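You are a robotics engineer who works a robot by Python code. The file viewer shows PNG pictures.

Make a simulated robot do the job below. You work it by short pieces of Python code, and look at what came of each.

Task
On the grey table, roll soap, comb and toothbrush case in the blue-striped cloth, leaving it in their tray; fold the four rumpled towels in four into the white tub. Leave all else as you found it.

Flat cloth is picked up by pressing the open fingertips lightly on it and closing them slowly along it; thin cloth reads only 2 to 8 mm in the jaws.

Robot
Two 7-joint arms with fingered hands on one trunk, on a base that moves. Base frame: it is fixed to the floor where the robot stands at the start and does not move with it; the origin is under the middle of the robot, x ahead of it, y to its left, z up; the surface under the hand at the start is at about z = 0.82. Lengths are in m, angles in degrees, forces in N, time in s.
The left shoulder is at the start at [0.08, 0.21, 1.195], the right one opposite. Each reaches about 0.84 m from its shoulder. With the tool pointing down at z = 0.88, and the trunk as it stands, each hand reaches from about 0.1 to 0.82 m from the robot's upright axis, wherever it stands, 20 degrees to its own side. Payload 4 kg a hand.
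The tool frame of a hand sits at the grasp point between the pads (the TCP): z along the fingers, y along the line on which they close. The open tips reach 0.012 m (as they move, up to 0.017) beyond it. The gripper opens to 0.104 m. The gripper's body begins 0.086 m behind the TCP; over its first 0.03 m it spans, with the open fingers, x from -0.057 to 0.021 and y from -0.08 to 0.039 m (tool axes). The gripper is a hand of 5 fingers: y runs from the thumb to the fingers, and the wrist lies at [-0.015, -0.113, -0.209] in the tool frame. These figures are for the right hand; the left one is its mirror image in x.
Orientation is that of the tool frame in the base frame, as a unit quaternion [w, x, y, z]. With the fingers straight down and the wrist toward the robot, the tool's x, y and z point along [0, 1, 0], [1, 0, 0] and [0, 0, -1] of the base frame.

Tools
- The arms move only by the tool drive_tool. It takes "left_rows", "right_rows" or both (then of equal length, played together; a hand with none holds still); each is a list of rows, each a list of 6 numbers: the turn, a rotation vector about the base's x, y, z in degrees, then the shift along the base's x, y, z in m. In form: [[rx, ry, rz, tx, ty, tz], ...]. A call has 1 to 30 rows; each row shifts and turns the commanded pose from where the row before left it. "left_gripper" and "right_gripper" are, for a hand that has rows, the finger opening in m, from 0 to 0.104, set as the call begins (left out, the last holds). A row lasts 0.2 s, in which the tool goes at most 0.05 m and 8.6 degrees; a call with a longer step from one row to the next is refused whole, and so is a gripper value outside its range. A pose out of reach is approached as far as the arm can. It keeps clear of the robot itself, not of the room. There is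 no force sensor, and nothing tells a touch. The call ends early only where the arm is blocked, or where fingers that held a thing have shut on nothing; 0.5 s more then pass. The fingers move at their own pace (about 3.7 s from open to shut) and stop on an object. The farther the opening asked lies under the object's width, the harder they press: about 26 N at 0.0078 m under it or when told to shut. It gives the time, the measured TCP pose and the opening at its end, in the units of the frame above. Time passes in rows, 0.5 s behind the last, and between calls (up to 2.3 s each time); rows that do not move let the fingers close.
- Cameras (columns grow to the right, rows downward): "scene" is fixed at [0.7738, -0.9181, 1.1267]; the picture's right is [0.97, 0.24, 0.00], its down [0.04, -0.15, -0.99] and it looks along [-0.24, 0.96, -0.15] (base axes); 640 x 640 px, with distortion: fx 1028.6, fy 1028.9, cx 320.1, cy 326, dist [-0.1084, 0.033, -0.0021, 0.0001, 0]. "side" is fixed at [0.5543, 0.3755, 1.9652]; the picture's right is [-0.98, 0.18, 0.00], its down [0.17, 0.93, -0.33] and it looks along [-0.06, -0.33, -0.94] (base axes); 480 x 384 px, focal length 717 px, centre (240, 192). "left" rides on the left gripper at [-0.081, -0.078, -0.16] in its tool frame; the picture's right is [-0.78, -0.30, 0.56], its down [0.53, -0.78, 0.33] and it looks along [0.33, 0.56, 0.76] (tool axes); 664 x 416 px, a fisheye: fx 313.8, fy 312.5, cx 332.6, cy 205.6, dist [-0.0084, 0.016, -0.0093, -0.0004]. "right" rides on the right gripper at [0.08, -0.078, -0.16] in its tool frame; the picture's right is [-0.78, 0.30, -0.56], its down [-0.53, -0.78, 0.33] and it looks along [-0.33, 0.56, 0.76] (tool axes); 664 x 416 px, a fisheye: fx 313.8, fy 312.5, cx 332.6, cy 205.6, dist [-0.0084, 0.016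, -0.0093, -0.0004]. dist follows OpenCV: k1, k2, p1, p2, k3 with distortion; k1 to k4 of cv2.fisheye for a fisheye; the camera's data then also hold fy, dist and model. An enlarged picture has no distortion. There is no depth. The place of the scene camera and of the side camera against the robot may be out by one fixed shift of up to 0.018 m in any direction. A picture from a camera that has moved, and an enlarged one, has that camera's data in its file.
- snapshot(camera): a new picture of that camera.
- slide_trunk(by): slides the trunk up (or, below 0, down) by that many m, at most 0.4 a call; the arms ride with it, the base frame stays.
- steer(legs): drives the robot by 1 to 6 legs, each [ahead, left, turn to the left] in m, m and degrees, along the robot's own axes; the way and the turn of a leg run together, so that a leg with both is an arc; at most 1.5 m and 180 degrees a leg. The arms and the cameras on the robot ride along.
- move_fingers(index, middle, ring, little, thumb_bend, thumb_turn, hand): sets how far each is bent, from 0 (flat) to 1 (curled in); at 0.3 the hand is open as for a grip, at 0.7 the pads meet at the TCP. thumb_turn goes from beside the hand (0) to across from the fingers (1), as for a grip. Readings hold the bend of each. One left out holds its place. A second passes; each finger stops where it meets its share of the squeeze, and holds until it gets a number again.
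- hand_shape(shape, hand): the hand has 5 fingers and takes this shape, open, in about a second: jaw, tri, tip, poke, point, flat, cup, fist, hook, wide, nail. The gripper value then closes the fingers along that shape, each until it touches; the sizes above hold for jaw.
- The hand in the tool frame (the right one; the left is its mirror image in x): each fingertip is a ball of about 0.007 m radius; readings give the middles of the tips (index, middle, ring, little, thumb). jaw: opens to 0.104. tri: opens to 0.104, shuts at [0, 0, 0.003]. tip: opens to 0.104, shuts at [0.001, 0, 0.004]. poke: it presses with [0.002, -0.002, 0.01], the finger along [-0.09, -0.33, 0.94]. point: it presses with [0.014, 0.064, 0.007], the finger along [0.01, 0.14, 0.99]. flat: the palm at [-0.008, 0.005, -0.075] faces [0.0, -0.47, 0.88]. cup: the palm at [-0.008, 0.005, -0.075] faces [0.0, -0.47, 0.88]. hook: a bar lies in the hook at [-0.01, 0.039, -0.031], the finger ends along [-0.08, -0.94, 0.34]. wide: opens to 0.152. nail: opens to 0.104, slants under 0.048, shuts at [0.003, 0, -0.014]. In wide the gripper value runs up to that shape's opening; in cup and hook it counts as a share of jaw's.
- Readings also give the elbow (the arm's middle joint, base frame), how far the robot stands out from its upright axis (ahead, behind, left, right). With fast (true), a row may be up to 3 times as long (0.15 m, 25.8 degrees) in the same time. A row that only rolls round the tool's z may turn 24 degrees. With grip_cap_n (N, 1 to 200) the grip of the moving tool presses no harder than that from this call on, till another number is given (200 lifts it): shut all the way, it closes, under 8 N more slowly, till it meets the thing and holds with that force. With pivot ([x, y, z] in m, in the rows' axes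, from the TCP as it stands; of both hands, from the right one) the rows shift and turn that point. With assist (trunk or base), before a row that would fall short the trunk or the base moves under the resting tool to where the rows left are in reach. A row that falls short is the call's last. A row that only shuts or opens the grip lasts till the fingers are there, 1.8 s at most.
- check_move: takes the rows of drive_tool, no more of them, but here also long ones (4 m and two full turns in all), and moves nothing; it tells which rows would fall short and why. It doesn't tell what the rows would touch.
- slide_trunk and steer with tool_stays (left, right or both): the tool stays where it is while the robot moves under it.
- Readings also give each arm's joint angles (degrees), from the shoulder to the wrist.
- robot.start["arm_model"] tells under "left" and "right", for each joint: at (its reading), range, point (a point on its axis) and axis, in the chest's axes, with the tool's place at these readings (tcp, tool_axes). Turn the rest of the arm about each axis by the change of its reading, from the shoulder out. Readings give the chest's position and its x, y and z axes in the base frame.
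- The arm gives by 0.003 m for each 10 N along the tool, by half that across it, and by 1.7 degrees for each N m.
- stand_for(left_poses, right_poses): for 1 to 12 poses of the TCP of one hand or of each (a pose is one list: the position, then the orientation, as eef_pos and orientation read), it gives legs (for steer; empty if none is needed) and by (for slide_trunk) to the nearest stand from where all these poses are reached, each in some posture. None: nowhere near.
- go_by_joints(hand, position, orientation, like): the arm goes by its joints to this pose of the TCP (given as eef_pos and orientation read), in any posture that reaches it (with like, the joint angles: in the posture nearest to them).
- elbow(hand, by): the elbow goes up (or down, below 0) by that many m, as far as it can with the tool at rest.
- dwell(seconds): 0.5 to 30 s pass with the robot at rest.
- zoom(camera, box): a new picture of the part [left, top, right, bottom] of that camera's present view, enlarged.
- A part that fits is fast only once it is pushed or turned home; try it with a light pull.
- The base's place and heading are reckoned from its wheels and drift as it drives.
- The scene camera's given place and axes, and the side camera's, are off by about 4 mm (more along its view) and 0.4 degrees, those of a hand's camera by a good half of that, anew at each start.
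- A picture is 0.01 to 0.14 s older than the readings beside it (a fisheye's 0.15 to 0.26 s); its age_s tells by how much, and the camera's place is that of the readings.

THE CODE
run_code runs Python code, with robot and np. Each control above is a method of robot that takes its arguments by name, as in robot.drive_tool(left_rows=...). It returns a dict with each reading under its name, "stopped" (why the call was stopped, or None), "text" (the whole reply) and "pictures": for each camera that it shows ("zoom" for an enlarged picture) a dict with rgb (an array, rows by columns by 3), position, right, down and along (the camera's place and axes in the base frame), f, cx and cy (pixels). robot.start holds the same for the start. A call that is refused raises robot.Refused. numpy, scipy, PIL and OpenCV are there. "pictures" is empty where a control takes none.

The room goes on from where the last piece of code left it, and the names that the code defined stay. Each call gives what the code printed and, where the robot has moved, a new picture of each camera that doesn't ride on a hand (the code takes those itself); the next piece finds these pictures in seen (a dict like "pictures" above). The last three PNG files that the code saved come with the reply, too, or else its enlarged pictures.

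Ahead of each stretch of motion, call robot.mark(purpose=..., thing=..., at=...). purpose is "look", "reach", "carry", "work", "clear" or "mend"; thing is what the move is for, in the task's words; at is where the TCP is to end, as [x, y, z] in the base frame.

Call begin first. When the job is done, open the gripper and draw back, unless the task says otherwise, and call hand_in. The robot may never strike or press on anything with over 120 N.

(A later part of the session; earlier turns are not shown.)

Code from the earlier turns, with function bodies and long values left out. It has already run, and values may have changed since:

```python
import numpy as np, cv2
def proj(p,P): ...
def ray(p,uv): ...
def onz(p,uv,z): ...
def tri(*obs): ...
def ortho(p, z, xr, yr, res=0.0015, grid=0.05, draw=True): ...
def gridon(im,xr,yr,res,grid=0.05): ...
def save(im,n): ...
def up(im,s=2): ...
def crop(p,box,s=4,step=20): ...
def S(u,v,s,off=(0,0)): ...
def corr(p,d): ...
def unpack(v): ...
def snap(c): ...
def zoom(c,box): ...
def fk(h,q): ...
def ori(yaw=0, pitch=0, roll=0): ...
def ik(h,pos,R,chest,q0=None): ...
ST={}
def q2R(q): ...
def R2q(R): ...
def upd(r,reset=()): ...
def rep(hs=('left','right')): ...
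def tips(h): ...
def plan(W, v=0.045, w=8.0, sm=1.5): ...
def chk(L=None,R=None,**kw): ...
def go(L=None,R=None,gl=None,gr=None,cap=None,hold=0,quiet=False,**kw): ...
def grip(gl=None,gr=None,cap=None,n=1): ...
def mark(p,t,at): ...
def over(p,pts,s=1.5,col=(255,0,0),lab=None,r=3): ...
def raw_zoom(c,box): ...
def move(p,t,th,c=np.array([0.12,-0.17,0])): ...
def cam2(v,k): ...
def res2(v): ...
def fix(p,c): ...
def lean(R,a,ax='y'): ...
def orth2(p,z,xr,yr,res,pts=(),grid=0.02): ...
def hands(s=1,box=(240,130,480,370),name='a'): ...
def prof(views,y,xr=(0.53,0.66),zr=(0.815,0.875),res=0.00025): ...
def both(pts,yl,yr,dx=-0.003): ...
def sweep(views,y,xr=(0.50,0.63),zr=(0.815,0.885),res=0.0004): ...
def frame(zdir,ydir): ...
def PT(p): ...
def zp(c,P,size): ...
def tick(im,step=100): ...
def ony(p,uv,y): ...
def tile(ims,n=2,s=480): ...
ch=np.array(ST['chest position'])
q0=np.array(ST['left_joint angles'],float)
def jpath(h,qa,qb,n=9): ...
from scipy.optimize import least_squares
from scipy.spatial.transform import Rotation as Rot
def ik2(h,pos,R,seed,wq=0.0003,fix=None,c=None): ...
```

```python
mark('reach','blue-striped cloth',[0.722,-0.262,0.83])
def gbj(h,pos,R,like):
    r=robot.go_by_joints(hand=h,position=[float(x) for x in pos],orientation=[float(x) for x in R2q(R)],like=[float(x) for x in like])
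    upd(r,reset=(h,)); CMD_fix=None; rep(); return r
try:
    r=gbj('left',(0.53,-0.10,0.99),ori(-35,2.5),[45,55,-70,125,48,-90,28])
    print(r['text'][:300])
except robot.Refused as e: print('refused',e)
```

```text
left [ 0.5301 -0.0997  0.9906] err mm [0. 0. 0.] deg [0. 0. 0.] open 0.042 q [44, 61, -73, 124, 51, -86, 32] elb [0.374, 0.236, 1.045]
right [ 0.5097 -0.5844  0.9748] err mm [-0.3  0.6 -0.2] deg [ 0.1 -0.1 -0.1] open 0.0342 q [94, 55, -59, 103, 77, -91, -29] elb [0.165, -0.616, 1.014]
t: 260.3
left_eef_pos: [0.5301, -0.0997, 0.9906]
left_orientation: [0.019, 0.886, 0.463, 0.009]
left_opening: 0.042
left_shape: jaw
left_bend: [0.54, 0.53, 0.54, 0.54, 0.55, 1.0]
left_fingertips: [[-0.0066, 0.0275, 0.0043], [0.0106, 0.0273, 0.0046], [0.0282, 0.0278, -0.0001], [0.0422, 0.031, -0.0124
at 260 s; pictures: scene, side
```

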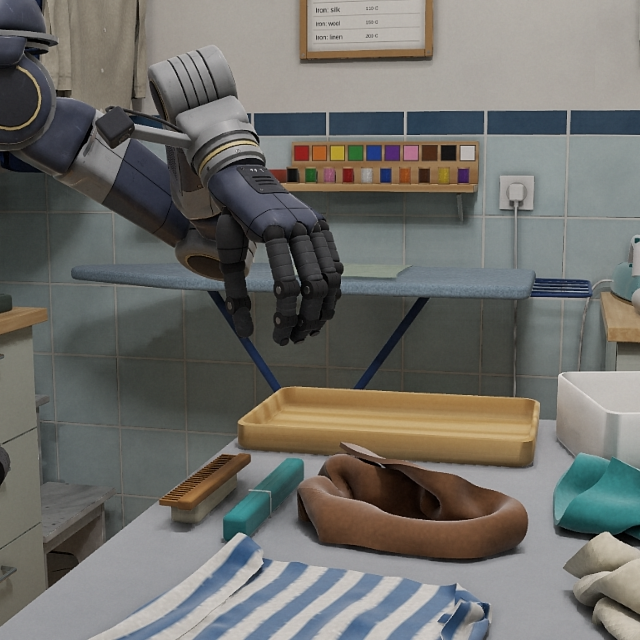

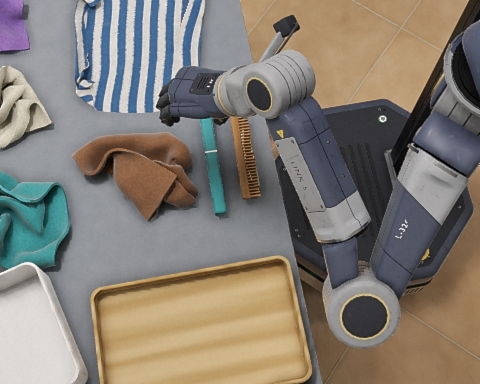

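```python
L=[((0.66,-0.22,0.94),ori(-65,2.5)),((0.718,-0.262,0.885),ori(-78,2.5)),((0.718,-0.262,0.858),ori(-78,2.5))]
Rr=[((0.64,-0.49,0.94),ori(58,2.5)),((0.698,-0.43,0.885),ori(72,2.5)),((0.698,-0.43,0.858),ori(72,2.5))]
chk(L=L,R=Rr)
```

```text
9 rows: every row is in reach
left fingertips at the last pose, as now bent (base frame): [[0.718, -0.291, 0.855], [0.734, -0.288, 0.855], [0.751, -0.284, 0.859], [0.765, -0.283, 0.871], [0.713, -0.234, 0.853]]
right fingertips at the last pose, as now bent (base frame): [[0.7, -0.404, 0.855], [0.716, -0.41, 0.855], [0.731, -0.414, 0.859], [0.747, -0.417, 0.872], [0.69, -0.453, 0.854]]
at 260 s; pictures: scene, side
```

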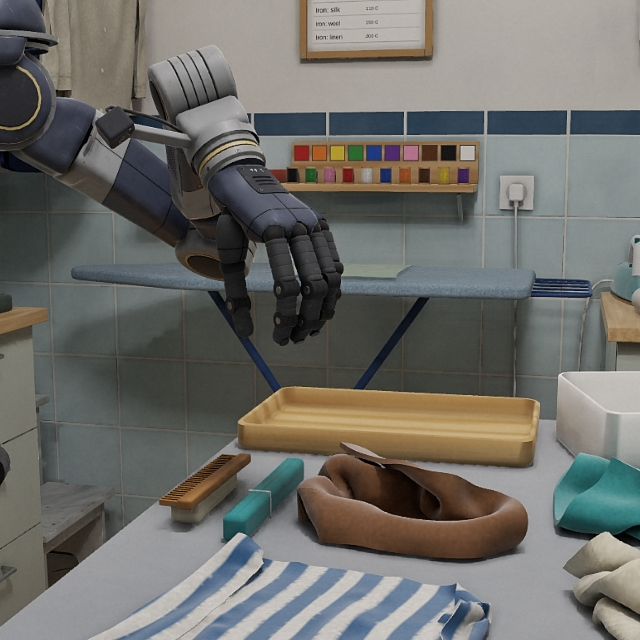

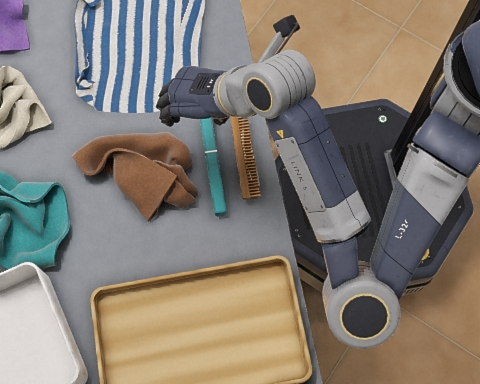

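```python
go(L=L,R=Rr,gl=0.038,gr=0.038)
hands()
```

```text
left [ 0.7177 -0.2617  0.8573] err mm [-0.3  0.3 -0.7] deg [ 0.1  0.  -0.1] open 0.0384 q [-2, 66, -62, 39, 84, -60, -51] elb [0.47, 0.051, 1.066]
right [ 0.6982 -0.4294  0.8576] err mm [ 0.2  0.6 -0.4] deg [-0.2 -0.1 -0.2] open 0.0375 q [44, 61, -62, 53, 88, -79, -74] elb [0.371, -0.569, 1.041]
at 263 s; pictures: scene, side, a.png
```

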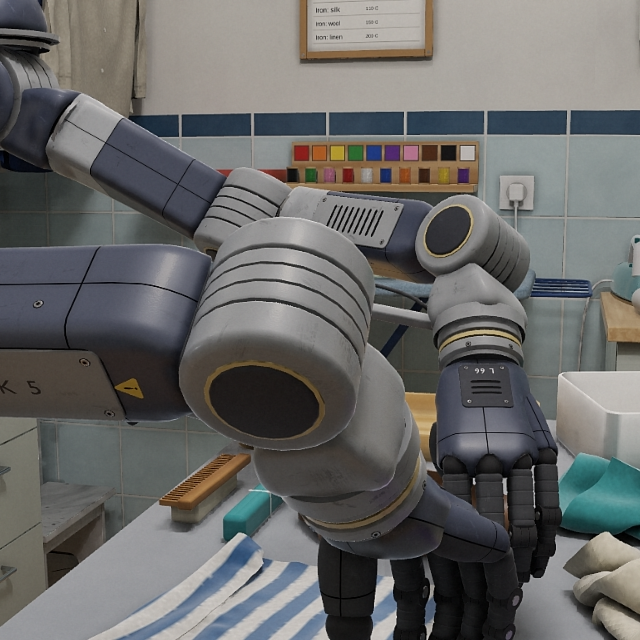

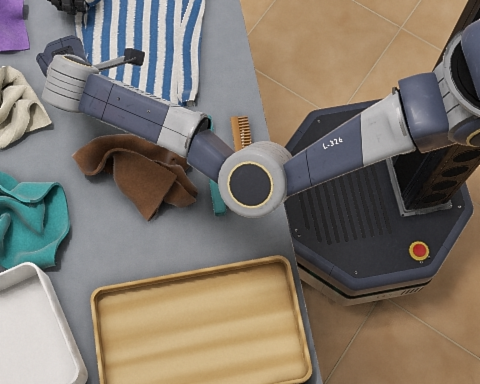

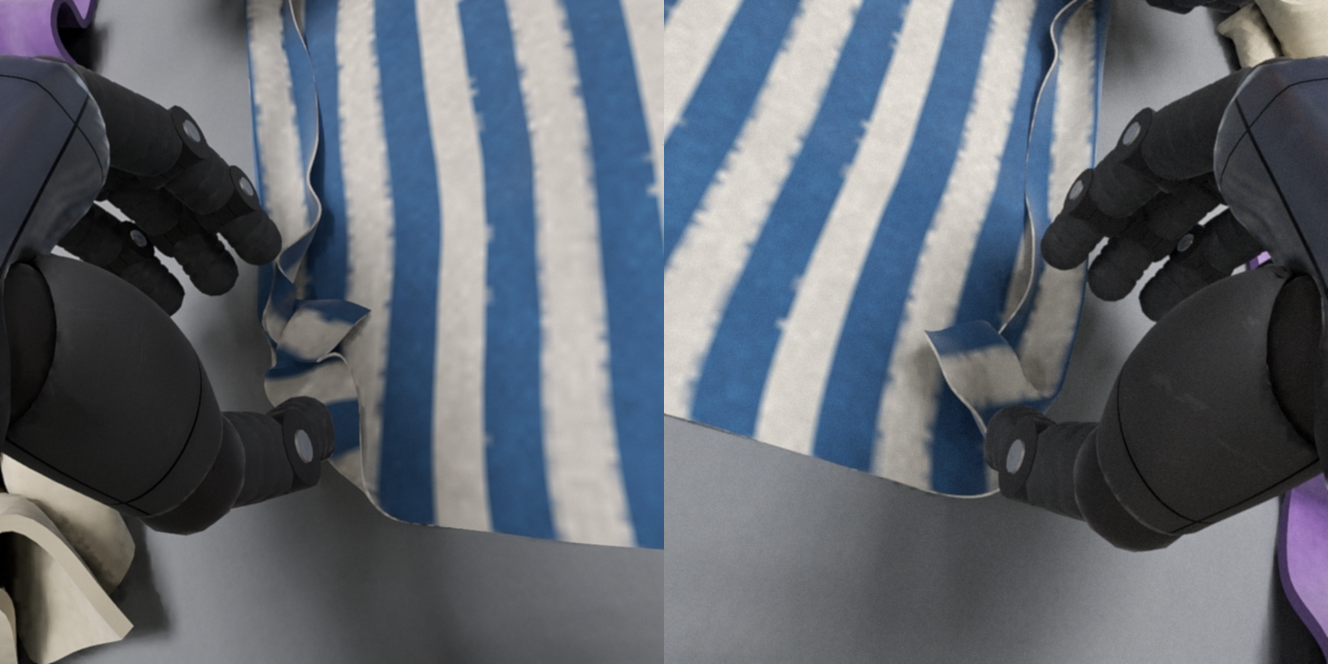

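```python
def land(z=0.826,r=0.05,name='a',hs=('left','right')):
    ims=[]
    for h in hs:
        T=tips(h); P=np.array(ST[h+'_eef_pos'])
        q=zoom(h,(220,110,500,390))
        ims.append(orth2(q,z,(P[0]-r,P[0]+r),(P[1]-r,P[1]+r),r/300,pts=[(t[0],t[1],z) for t in T[[0,1,2,4]]]))
    save(np.hstack([i[:599,:599] for i in ims]),name+'.png')
land()
```

```text
at 263 s; pictures: a.png
```

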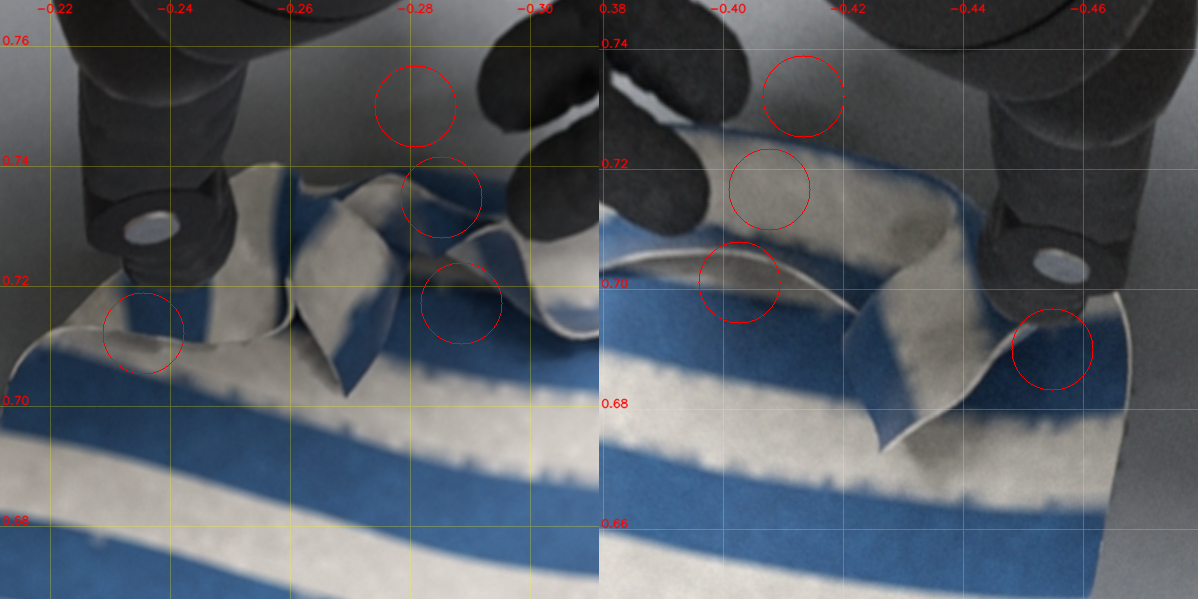

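```python
go(L=[((0.724,-0.262,0.845),None),((0.724,-0.262,0.8305),None)],R=[((0.704,-0.431,0.845),None),((0.704,-0.431,0.8305),None)],v=0.012,sm=0.5)
mark('work','blue-striped cloth',[0.72,-0.27,0.88])
go(L=[((0.724,-0.270,0.8305),None)],R=[((0.704,-0.423,0.8305),None)],v=0.0012,gl=0,gr=0,cap=22,hold=1)
go(L=[((0.715,-0.262,0.875),None)],R=[((0.702,-0.428,0.875),None)],v=0.015)
hands()
```

```text
left [ 0.7235 -0.2621  0.8337] err mm [-0.5 -0.1  3.2] deg [-0.  -0.2 -0. ] open 0.0386 q [-5, 66, -61, 32, 85, -58, -57] elb [0.468, 0.0371, 1.062]
right [ 0.7037 -0.4303  0.8339] err mm [-0.3  0.7  3.4] deg [-0.2 -0.3 -0.2] open 0.0381 q [42, 60, -61, 48, 88, -78, -78] elb [0.377, -0.559, 1.036]
left [ 0.7248 -0.2697  0.8327] err mm [0.8 0.3 2.2] deg [ 0.1 -0.1  0.1] open 0.0 q [-7, 66, -60, 30, 85, -57, -57] elb [0.469, 0.029, 1.063]
right [ 0.7041 -0.4232  0.8327] err mm [ 0.1 -0.2  2.2] deg [-0.2 -0.3 -0.3] open 0.0 q [41, 59, -61, 49, 87, -77, -77] elb [0.376, -0.558, 1.033]
left [ 0.7153 -0.2621  0.875 ] err mm [ 0.3 -0.1  0. ] deg [ 0.1  0.  -0.1] open 0.0 q [-1, 68, -64, 42, 85, -60, -48] elb [0.473, 0.058, 1.073]
right [ 0.7019 -0.4271  0.8751] err mm [-0.1  0.9  0.1] deg [-0.1 -0.1 -0.2] open 0.0 q [44, 63, -62, 54, 89, -80, -72] elb [0.376, -0.571, 1.048]
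at 269 s; pictures: scene, side, a.png
```

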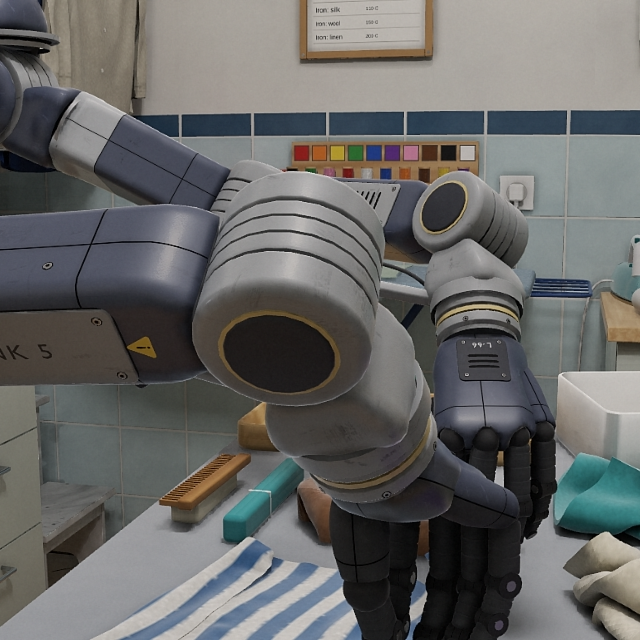

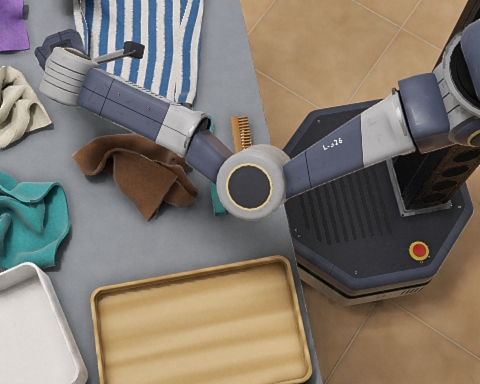

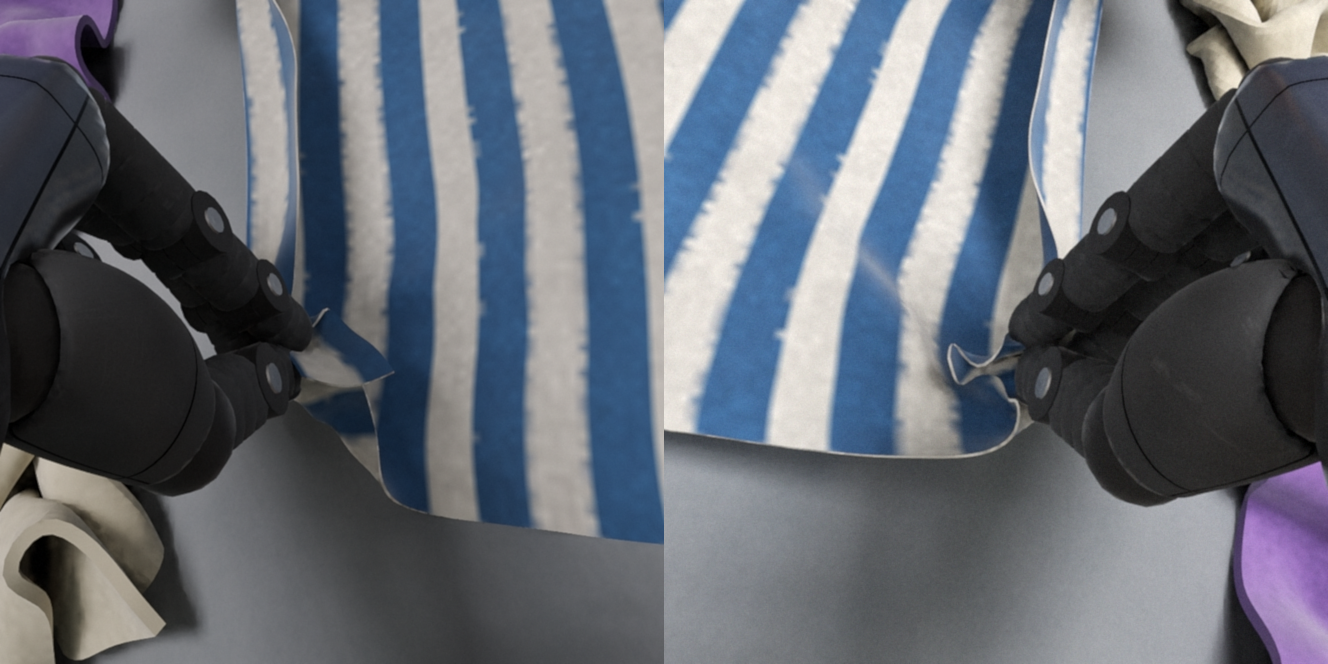

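```python
pl=np.array(ST['left_eef_pos']); pr=np.array(ST['right_eef_pos'])
save(tile([zp('right',pl-[0,0,0.02],130)['rgb'],zp('left',pr-[0,0,0.02],130)['rgb'],snap('left')['rgb'],snap('right')['rgb']],2,640),'a.png')
```

```text
at 270 s; pictures: a.png
```

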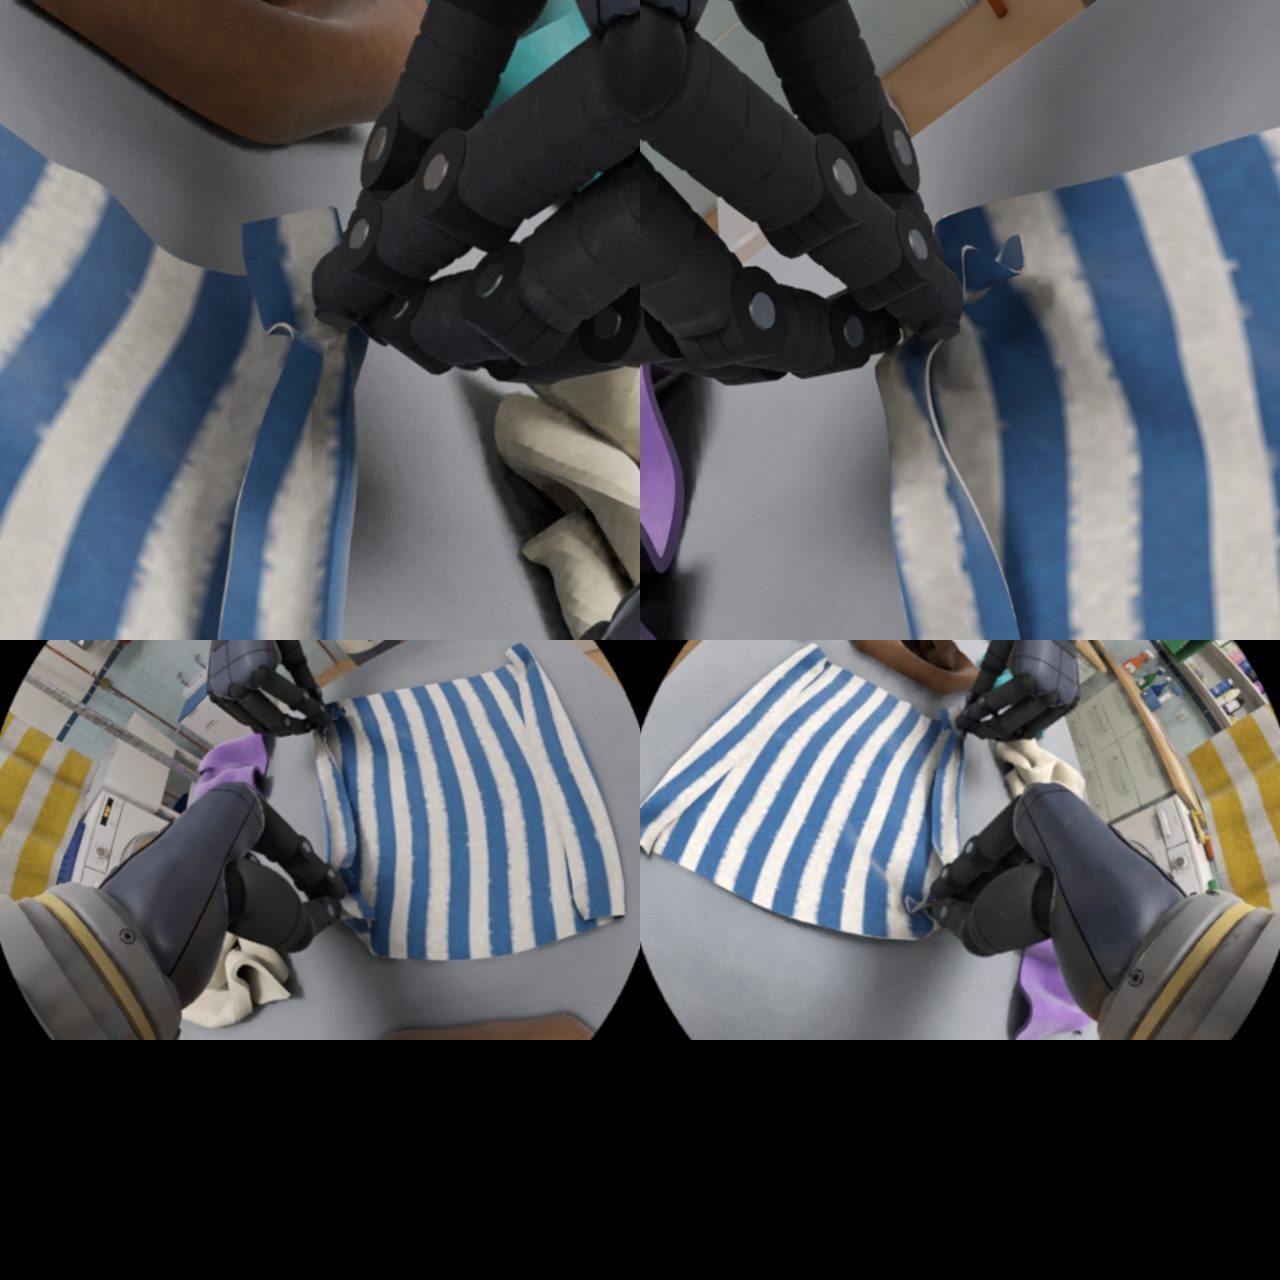

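```python
L=[((0.66,-0.258,0.97),None),((0.57,-0.254,1.07),None),((0.50,-0.252,1.135),ori(-72,2.5))]
Rr=[((0.655,-0.426,0.97),None),((0.57,-0.424,1.07),None),((0.50,-0.422,1.135),ori(76,2.5))]
chk(L=L,R=Rr)
```

```text
10 rows: every row is in reach
left fingertips at the last pose, as now bent (base frame): [[0.494, -0.252, 1.132], [0.507, -0.247, 1.131], [0.527, -0.244, 1.134], [0.541, -0.241, 1.147], [0.5, -0.242, 1.133]]
right fingertips at the last pose, as now bent (base frame): [[0.494, -0.419, 1.132], [0.51, -0.425, 1.132], [0.527, -0.427, 1.135], [0.541, -0.429, 1.147], [0.498, -0.431, 1.133]]
at 270 s; pictures: scene, side
```

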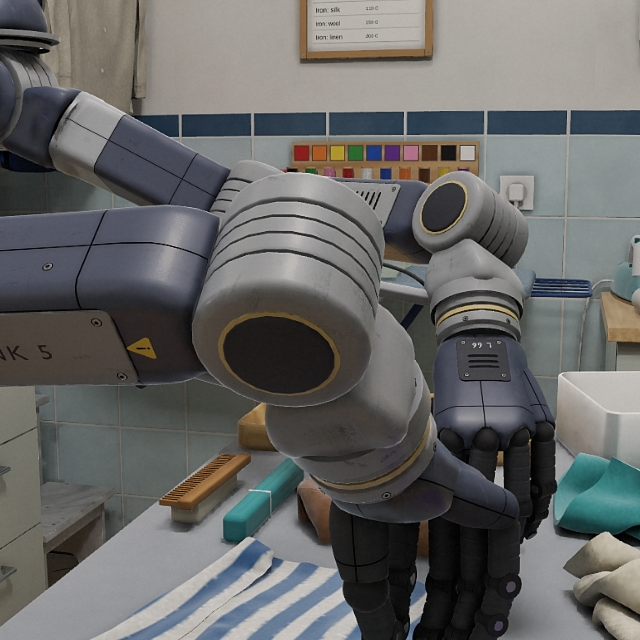

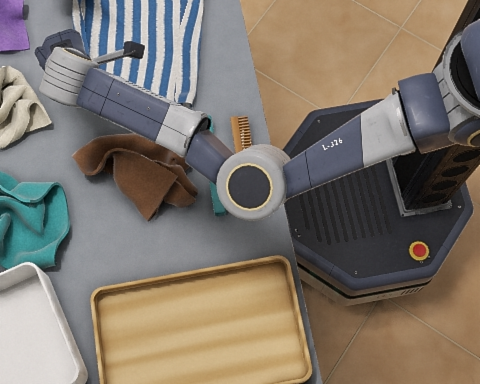

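```python
mark('work','blue-striped cloth',[0.50,-0.252,1.135])
go(L=L,R=Rr)
save(tile([snap('left')['rgb'],snap('right')['rgb']],2,664),'a.png')
```

```text
left [ 0.4998 -0.2526  1.1347] err mm [-0.2 -0.6 -0.3] deg [ 0.1 -0.1 -0.5] open 0.0 q [12, 89, -57, 100, 85, -85, 14] elb [0.488, 0.123, 1.179]
right [ 0.4996 -0.4209  1.1349] err mm [-0.4  1.1 -0.1] deg [-0.1 -0.1 -0.3] open 0.0 q [70, 83, -50, 100, 118, -100, -36] elb [0.285, -0.661, 1.145]
at 273 s; pictures: scene, side, a.png
```

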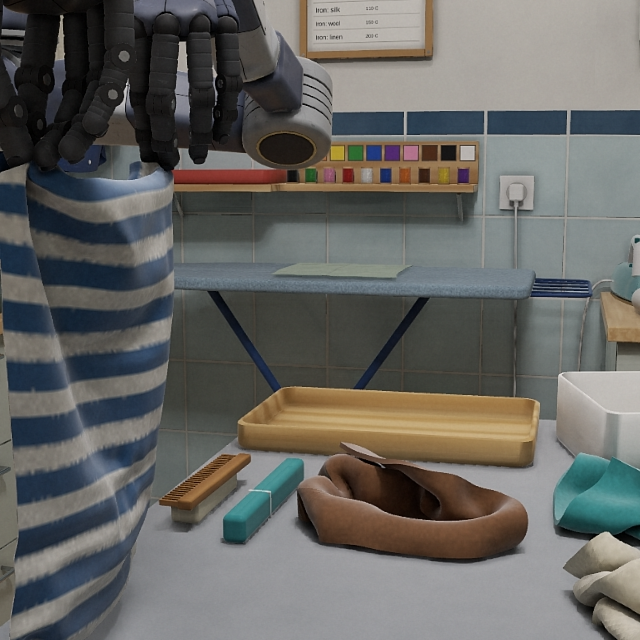

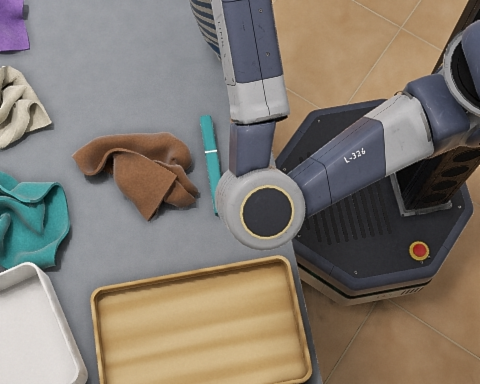

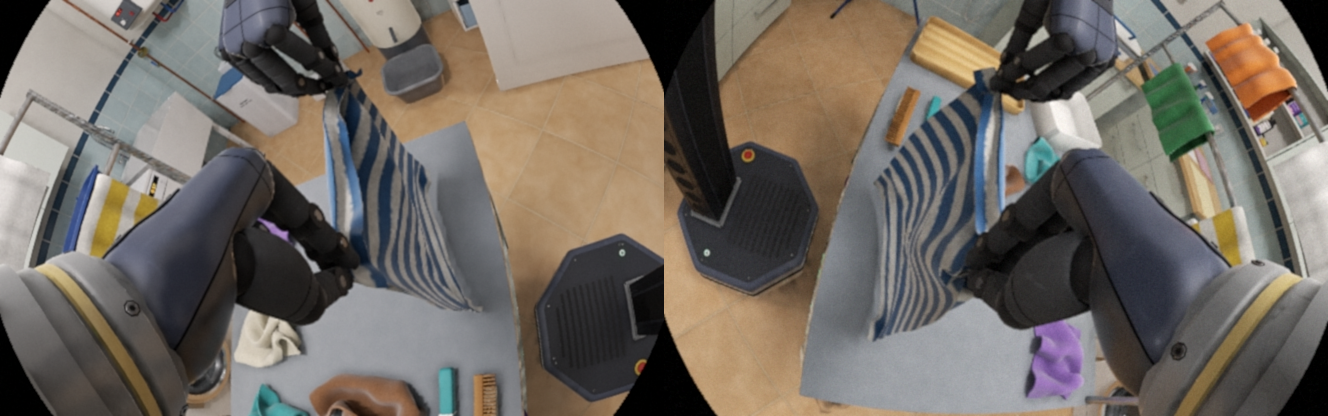

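```python
path=[(0.505,1.11),(0.54,1.07),(0.61,1.0),(0.685,0.92),(0.73,0.865),(0.745,0.842)]
L=[((x,-0.248,z),None) for x,z in path]; Rr=[((x,-0.419,z),None) for x,z in path]
L[-1]=(L[-1][0],ori(-72,2.5))
chk(L=L,R=Rr,v=0.035)
go(L=L,R=Rr,v=0.035)
save(tile([snap('left')['rgb'],snap('right')['rgb']],2,664),'a.png')
```

```text
13 rows: every row is in reach
left fingertips at the last pose, as now bent (base frame): [[0.738, -0.248, 0.839], [0.752, -0.244, 0.838], [0.771, -0.24, 0.841], [0.786, -0.237, 0.854], [0.745, -0.238, 0.84]]
right fingertips at the last pose, as now bent (base frame): [[0.739, -0.416, 0.839], [0.755, -0.422, 0.839], [0.772, -0.424, 0.842], [0.786, -0.426, 0.854], [0.743, -0.428, 0.84]]
left [ 0.745  -0.2485  0.8422] err mm [ 0.  -0.5  0.2] deg [-0.1  0.  -0.4] open 0.0 q [-4, 67, -61, 32, 84, -56, -52] elb [0.471, 0.044, 1.068]
right [ 0.7445 -0.4176  0.8422] err mm [-0.5  1.4  0.2] deg [ 0.  -0.3 -0.3] open 0.0 q [31, 68, -64, 30, 97, -78, -87] elb [0.425, -0.5339, 1.074]
at 279 s; pictures: scene, side, a.png
```

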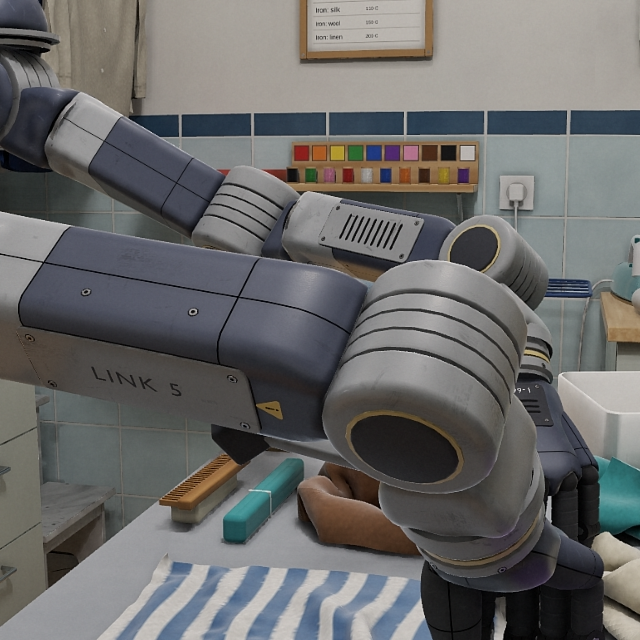

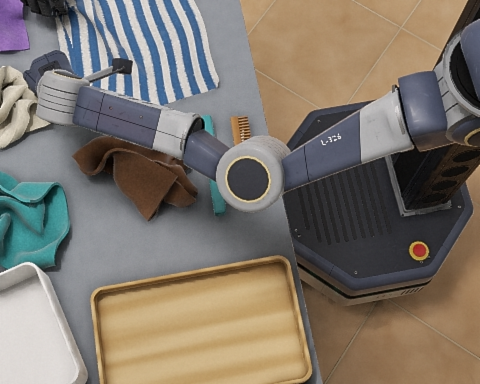

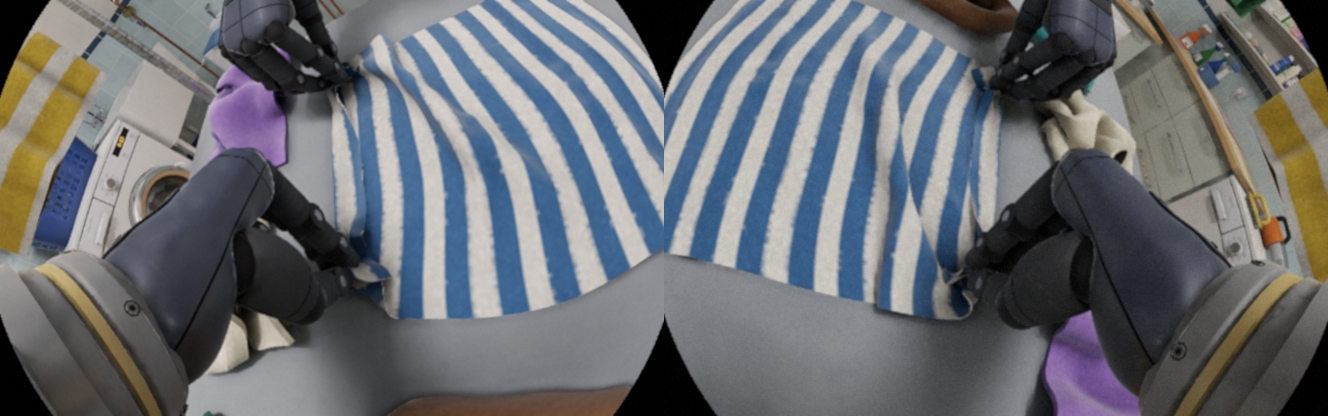

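```python
ps=snap('side'); pl=snap('left'); pr=snap('right')
a=ortho(ps,0.823,(0.42,0.82),(-0.52,-0.12),0.0008,0.02); b=ortho(pr,0.823,(0.42,0.82),(-0.52,-0.12),0.0008,0.02); c=ortho(pl,0.823,(0.42,0.82),(-0.52,-0.12),0.0008,0.02)
save(np.hstack([a,c,b]),'a.png')
```

```text
at 279 s; pictures: a.png
```

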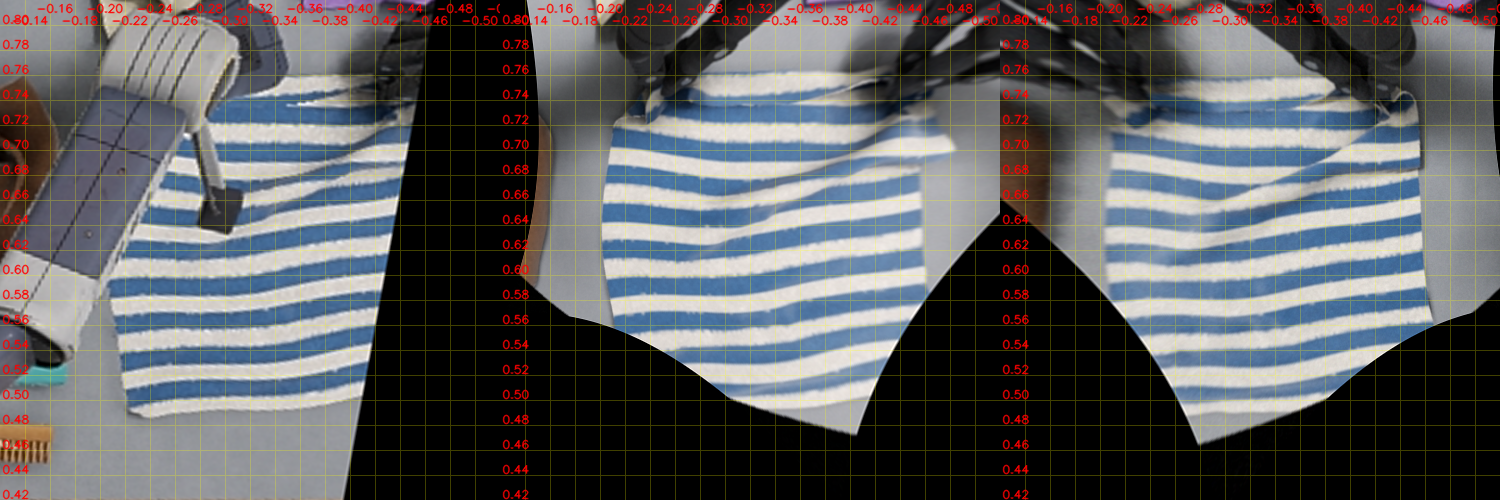

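```python
Lp=[((0.735,-0.245,0.885),None),((0.62,-0.17,0.945),ori(-35,1)),((0.50,-0.08,0.92),ori(0,1)),((0.4945,-0.075,0.875),ori(0,1))]
chk(L=Lp)
```

```text
13 rows: every row is in reach
left fingertips at the last pose, as now bent (base frame): [[0.492, -0.081, 0.872], [0.492, -0.067, 0.871], [0.494, -0.047, 0.874], [0.496, -0.032, 0.886], [0.484, -0.072, 0.873]]
at 279 s; pictures: scene, side
```

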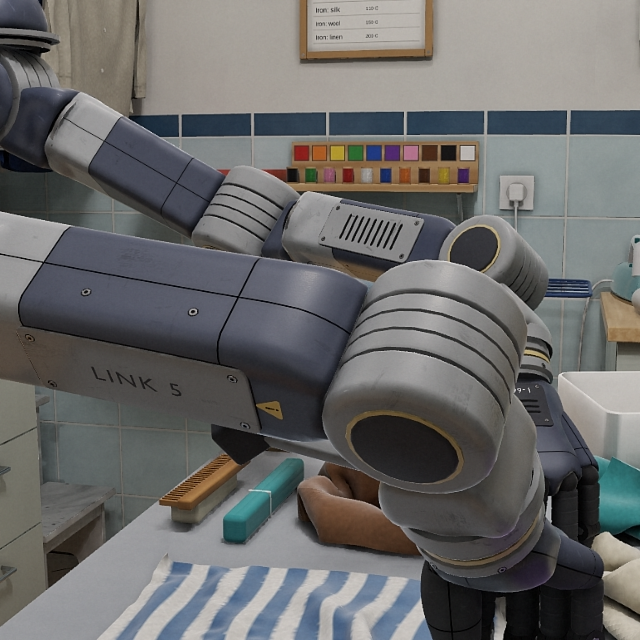

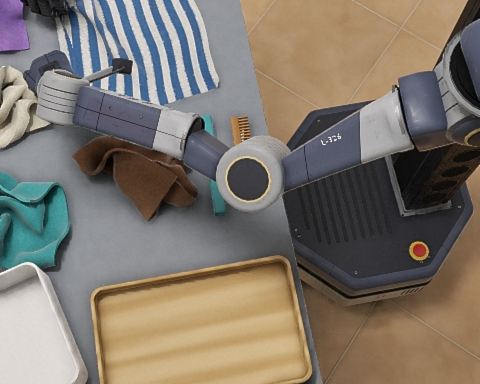

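```python
mark('clear','blue-striped cloth',[0.735,-0.245,0.885])
grip(gl=0.03,n=1)
mark('reach','soap, comb and toothbrush case',[0.4945,-0.075,0.8355])
go(L=Lp,gl=0.094)
land(z=0.835,r=0.09,hs=('left',))
save(zp('scene',(0.50,-0.08,0.85),170)['rgb'],'b.png')
ps=snap('side'); save(ortho(ps,0.823,(0.42,0.82),(-0.52,0.04),0.0007,0.02),'c.png')
```

```text
left [ 0.7452 -0.2483  0.842 ] err mm [ 0.2 -0.3 -0. ] deg [-0.  -0.1 -0.3] open 0.0302 q [-3, 67, -61, 32, 84, -56, -52] elb [0.471, 0.044, 1.067]
left [ 0.4937 -0.0748  0.8747] err mm [-0.8  0.2 -0.3] deg [-0.1 -0.1 -0. ] open 0.0963 q [49, 48, -106, 127, 10, -94, 73] elb [0.332, 0.226, 0.996]
at 283 s; pictures: scene, side, a.png, b.png, c.png
```

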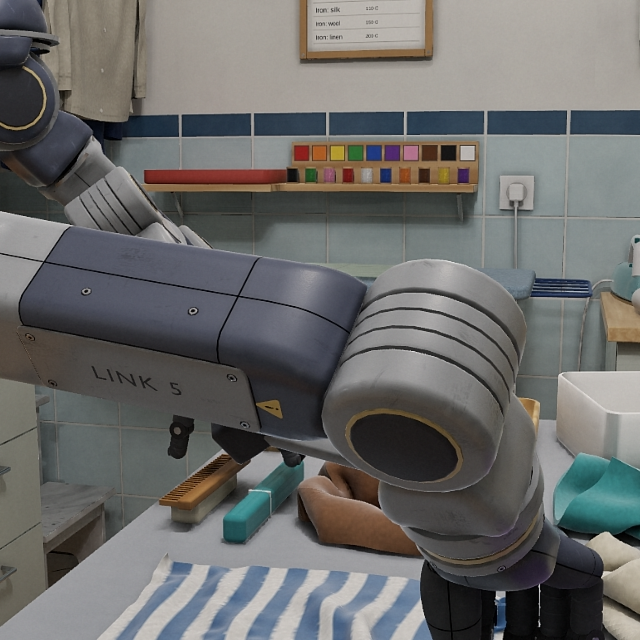

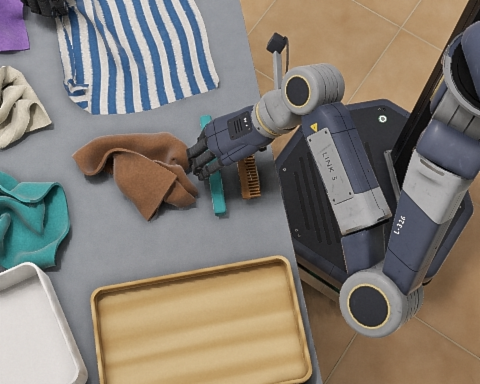

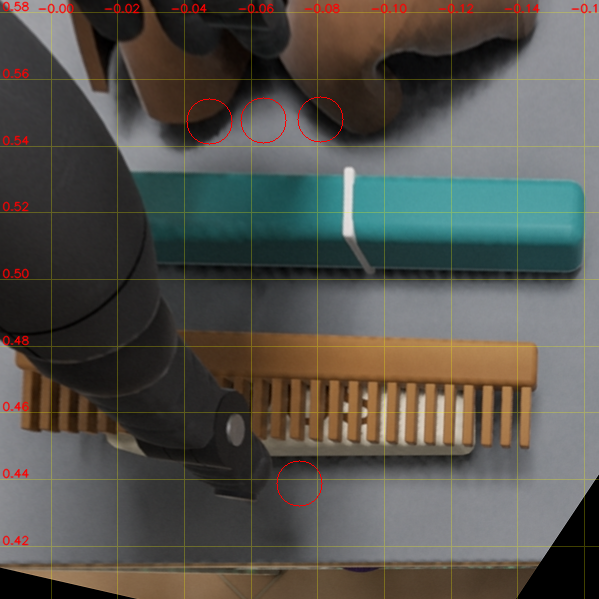

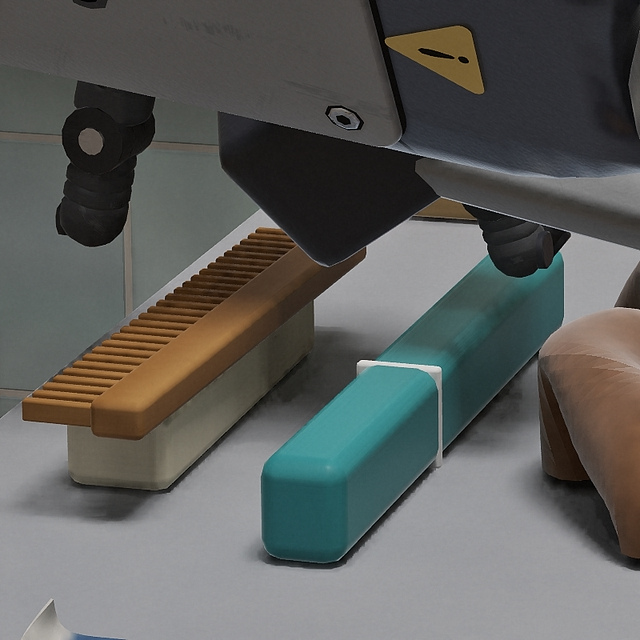

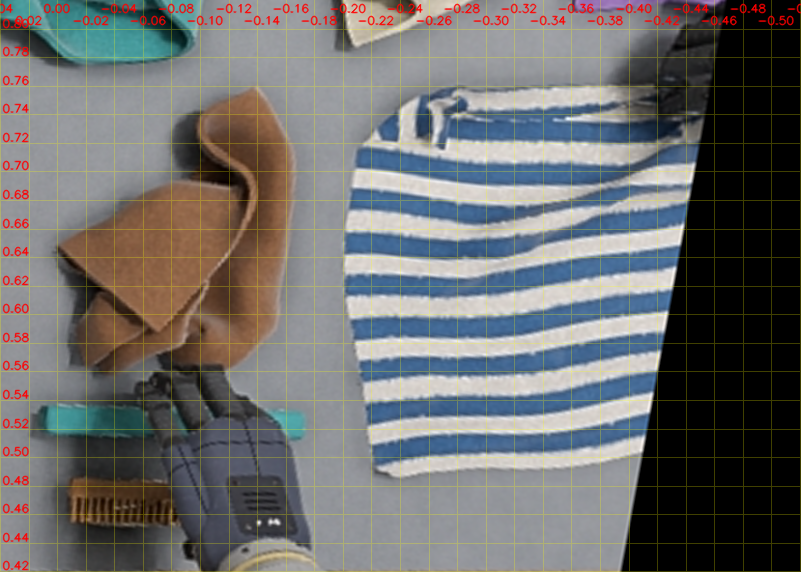

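```python
go(L=[((0.4935,-0.075,0.8355),ori(-1,1))],gl=0.089,v=0.015)
mark('carry','soap, comb and toothbrush case',[0.652,-0.334,0.84])
go(L=[((0.4805,-0.075,0.8355),None)],gl=0.03,cap=16,v=0.0019,hold=2)
print(tips('left').round(4))
save(zp('scene',(0.485,-0.08,0.85),150)['rgb'],'b.png')
land(z=0.84,r=0.1,hs=('left',))
```

```text
left [ 0.4931 -0.0749  0.835 ] err mm [-0.4  0.1 -0.5] deg [0.1 0.1 0. ] open 0.0885 q [53, 47, -115, 123, 5, -86, 75] elb [0.321, 0.234, 0.997]
left [ 0.4802 -0.0757  0.8347] err mm [-0.3 -0.7 -0.8] deg [ 0.3  0.1 -0.1] open 0.0361 q [54, 47, -118, 124, 3, -88, 77] elb [0.318, 0.235, 0.995]
[[ 0.4999 -0.0825  0.8312]
 [ 0.5003 -0.0649  0.8317]
 [ 0.5006 -0.0475  0.8352]
 [ 0.4994 -0.0337  0.8473]
 [ 0.4459 -0.074   0.8309]]
at 293 s; pictures: scene, side, b.png, a.png
```

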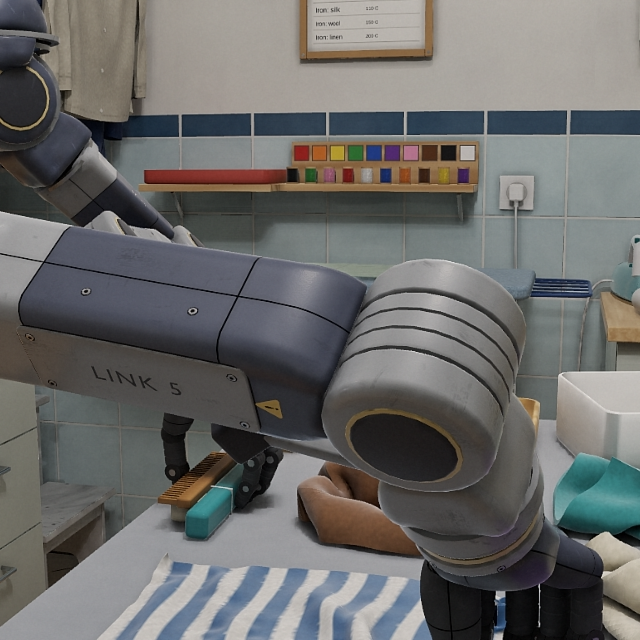

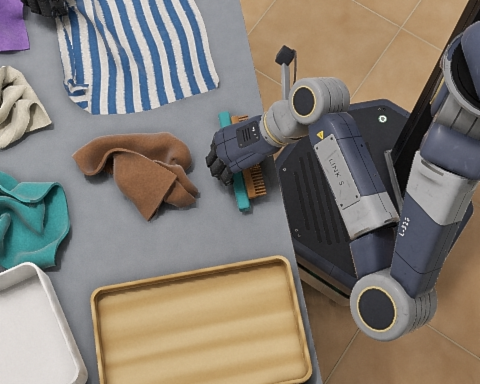

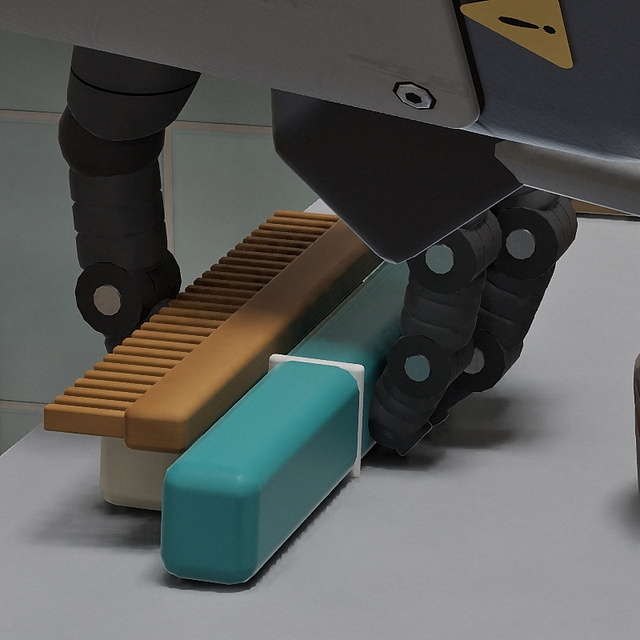

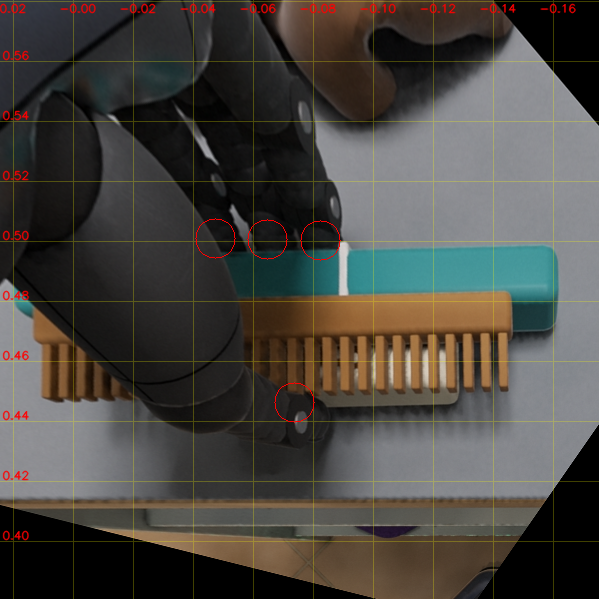

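```python
Lp=[((0.481,-0.08,0.86),None),((0.49,-0.2,0.875),None),((0.56,-0.31,0.875),None),((0.645,-0.334,0.868),ori(0,1)),((0.657,-0.334,0.852),None),((0.657,-0.334,0.8375),None)]
chk(L=Lp,v=[0.012,0.035,0.035,0.035,0.015,0.008])
```

```text
17 rows: every row is in reach
left fingertips at the last pose, as now bent (base frame): [[0.677, -0.341, 0.833], [0.677, -0.324, 0.833], [0.677, -0.307, 0.837], [0.675, -0.292, 0.849], [0.621, -0.334, 0.833]]
at 295 s; pictures: scene, side
```

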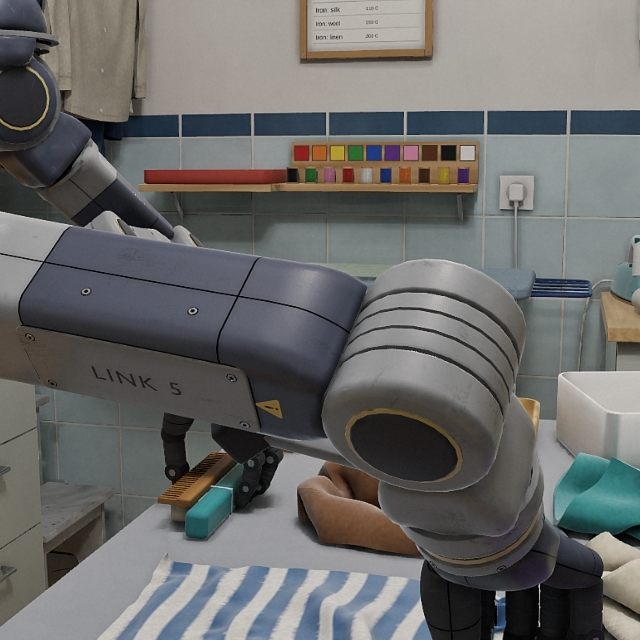

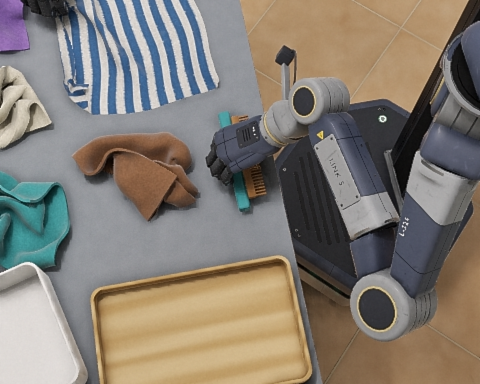

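```python
go(L=Lp,v=[0.012,0.035,0.035,0.035,0.015,0.008])
pl=snap('left'); pr=snap('right')
save(tile([pl['rgb'],pr['rgb']],2,664),'a.png')
save(np.hstack([orth2(pl,0.84,(0.56,0.78),(-0.48,-0.18),0.0005),orth2(pr,0.84,(0.56,0.78),(-0.48,-0.18),0.0005)]),'b.png')
```

```text
left [ 0.6567 -0.3339  0.8369] err mm [-0.3  0.1 -0.6] deg [ 0.   0.  -0.4] open 0.0364 q [-21, 60, -66, 54, 16, -77, 73] elb [0.444, -0.031, 1.036]
at 301 s; pictures: scene, side, a.png, b.png
```

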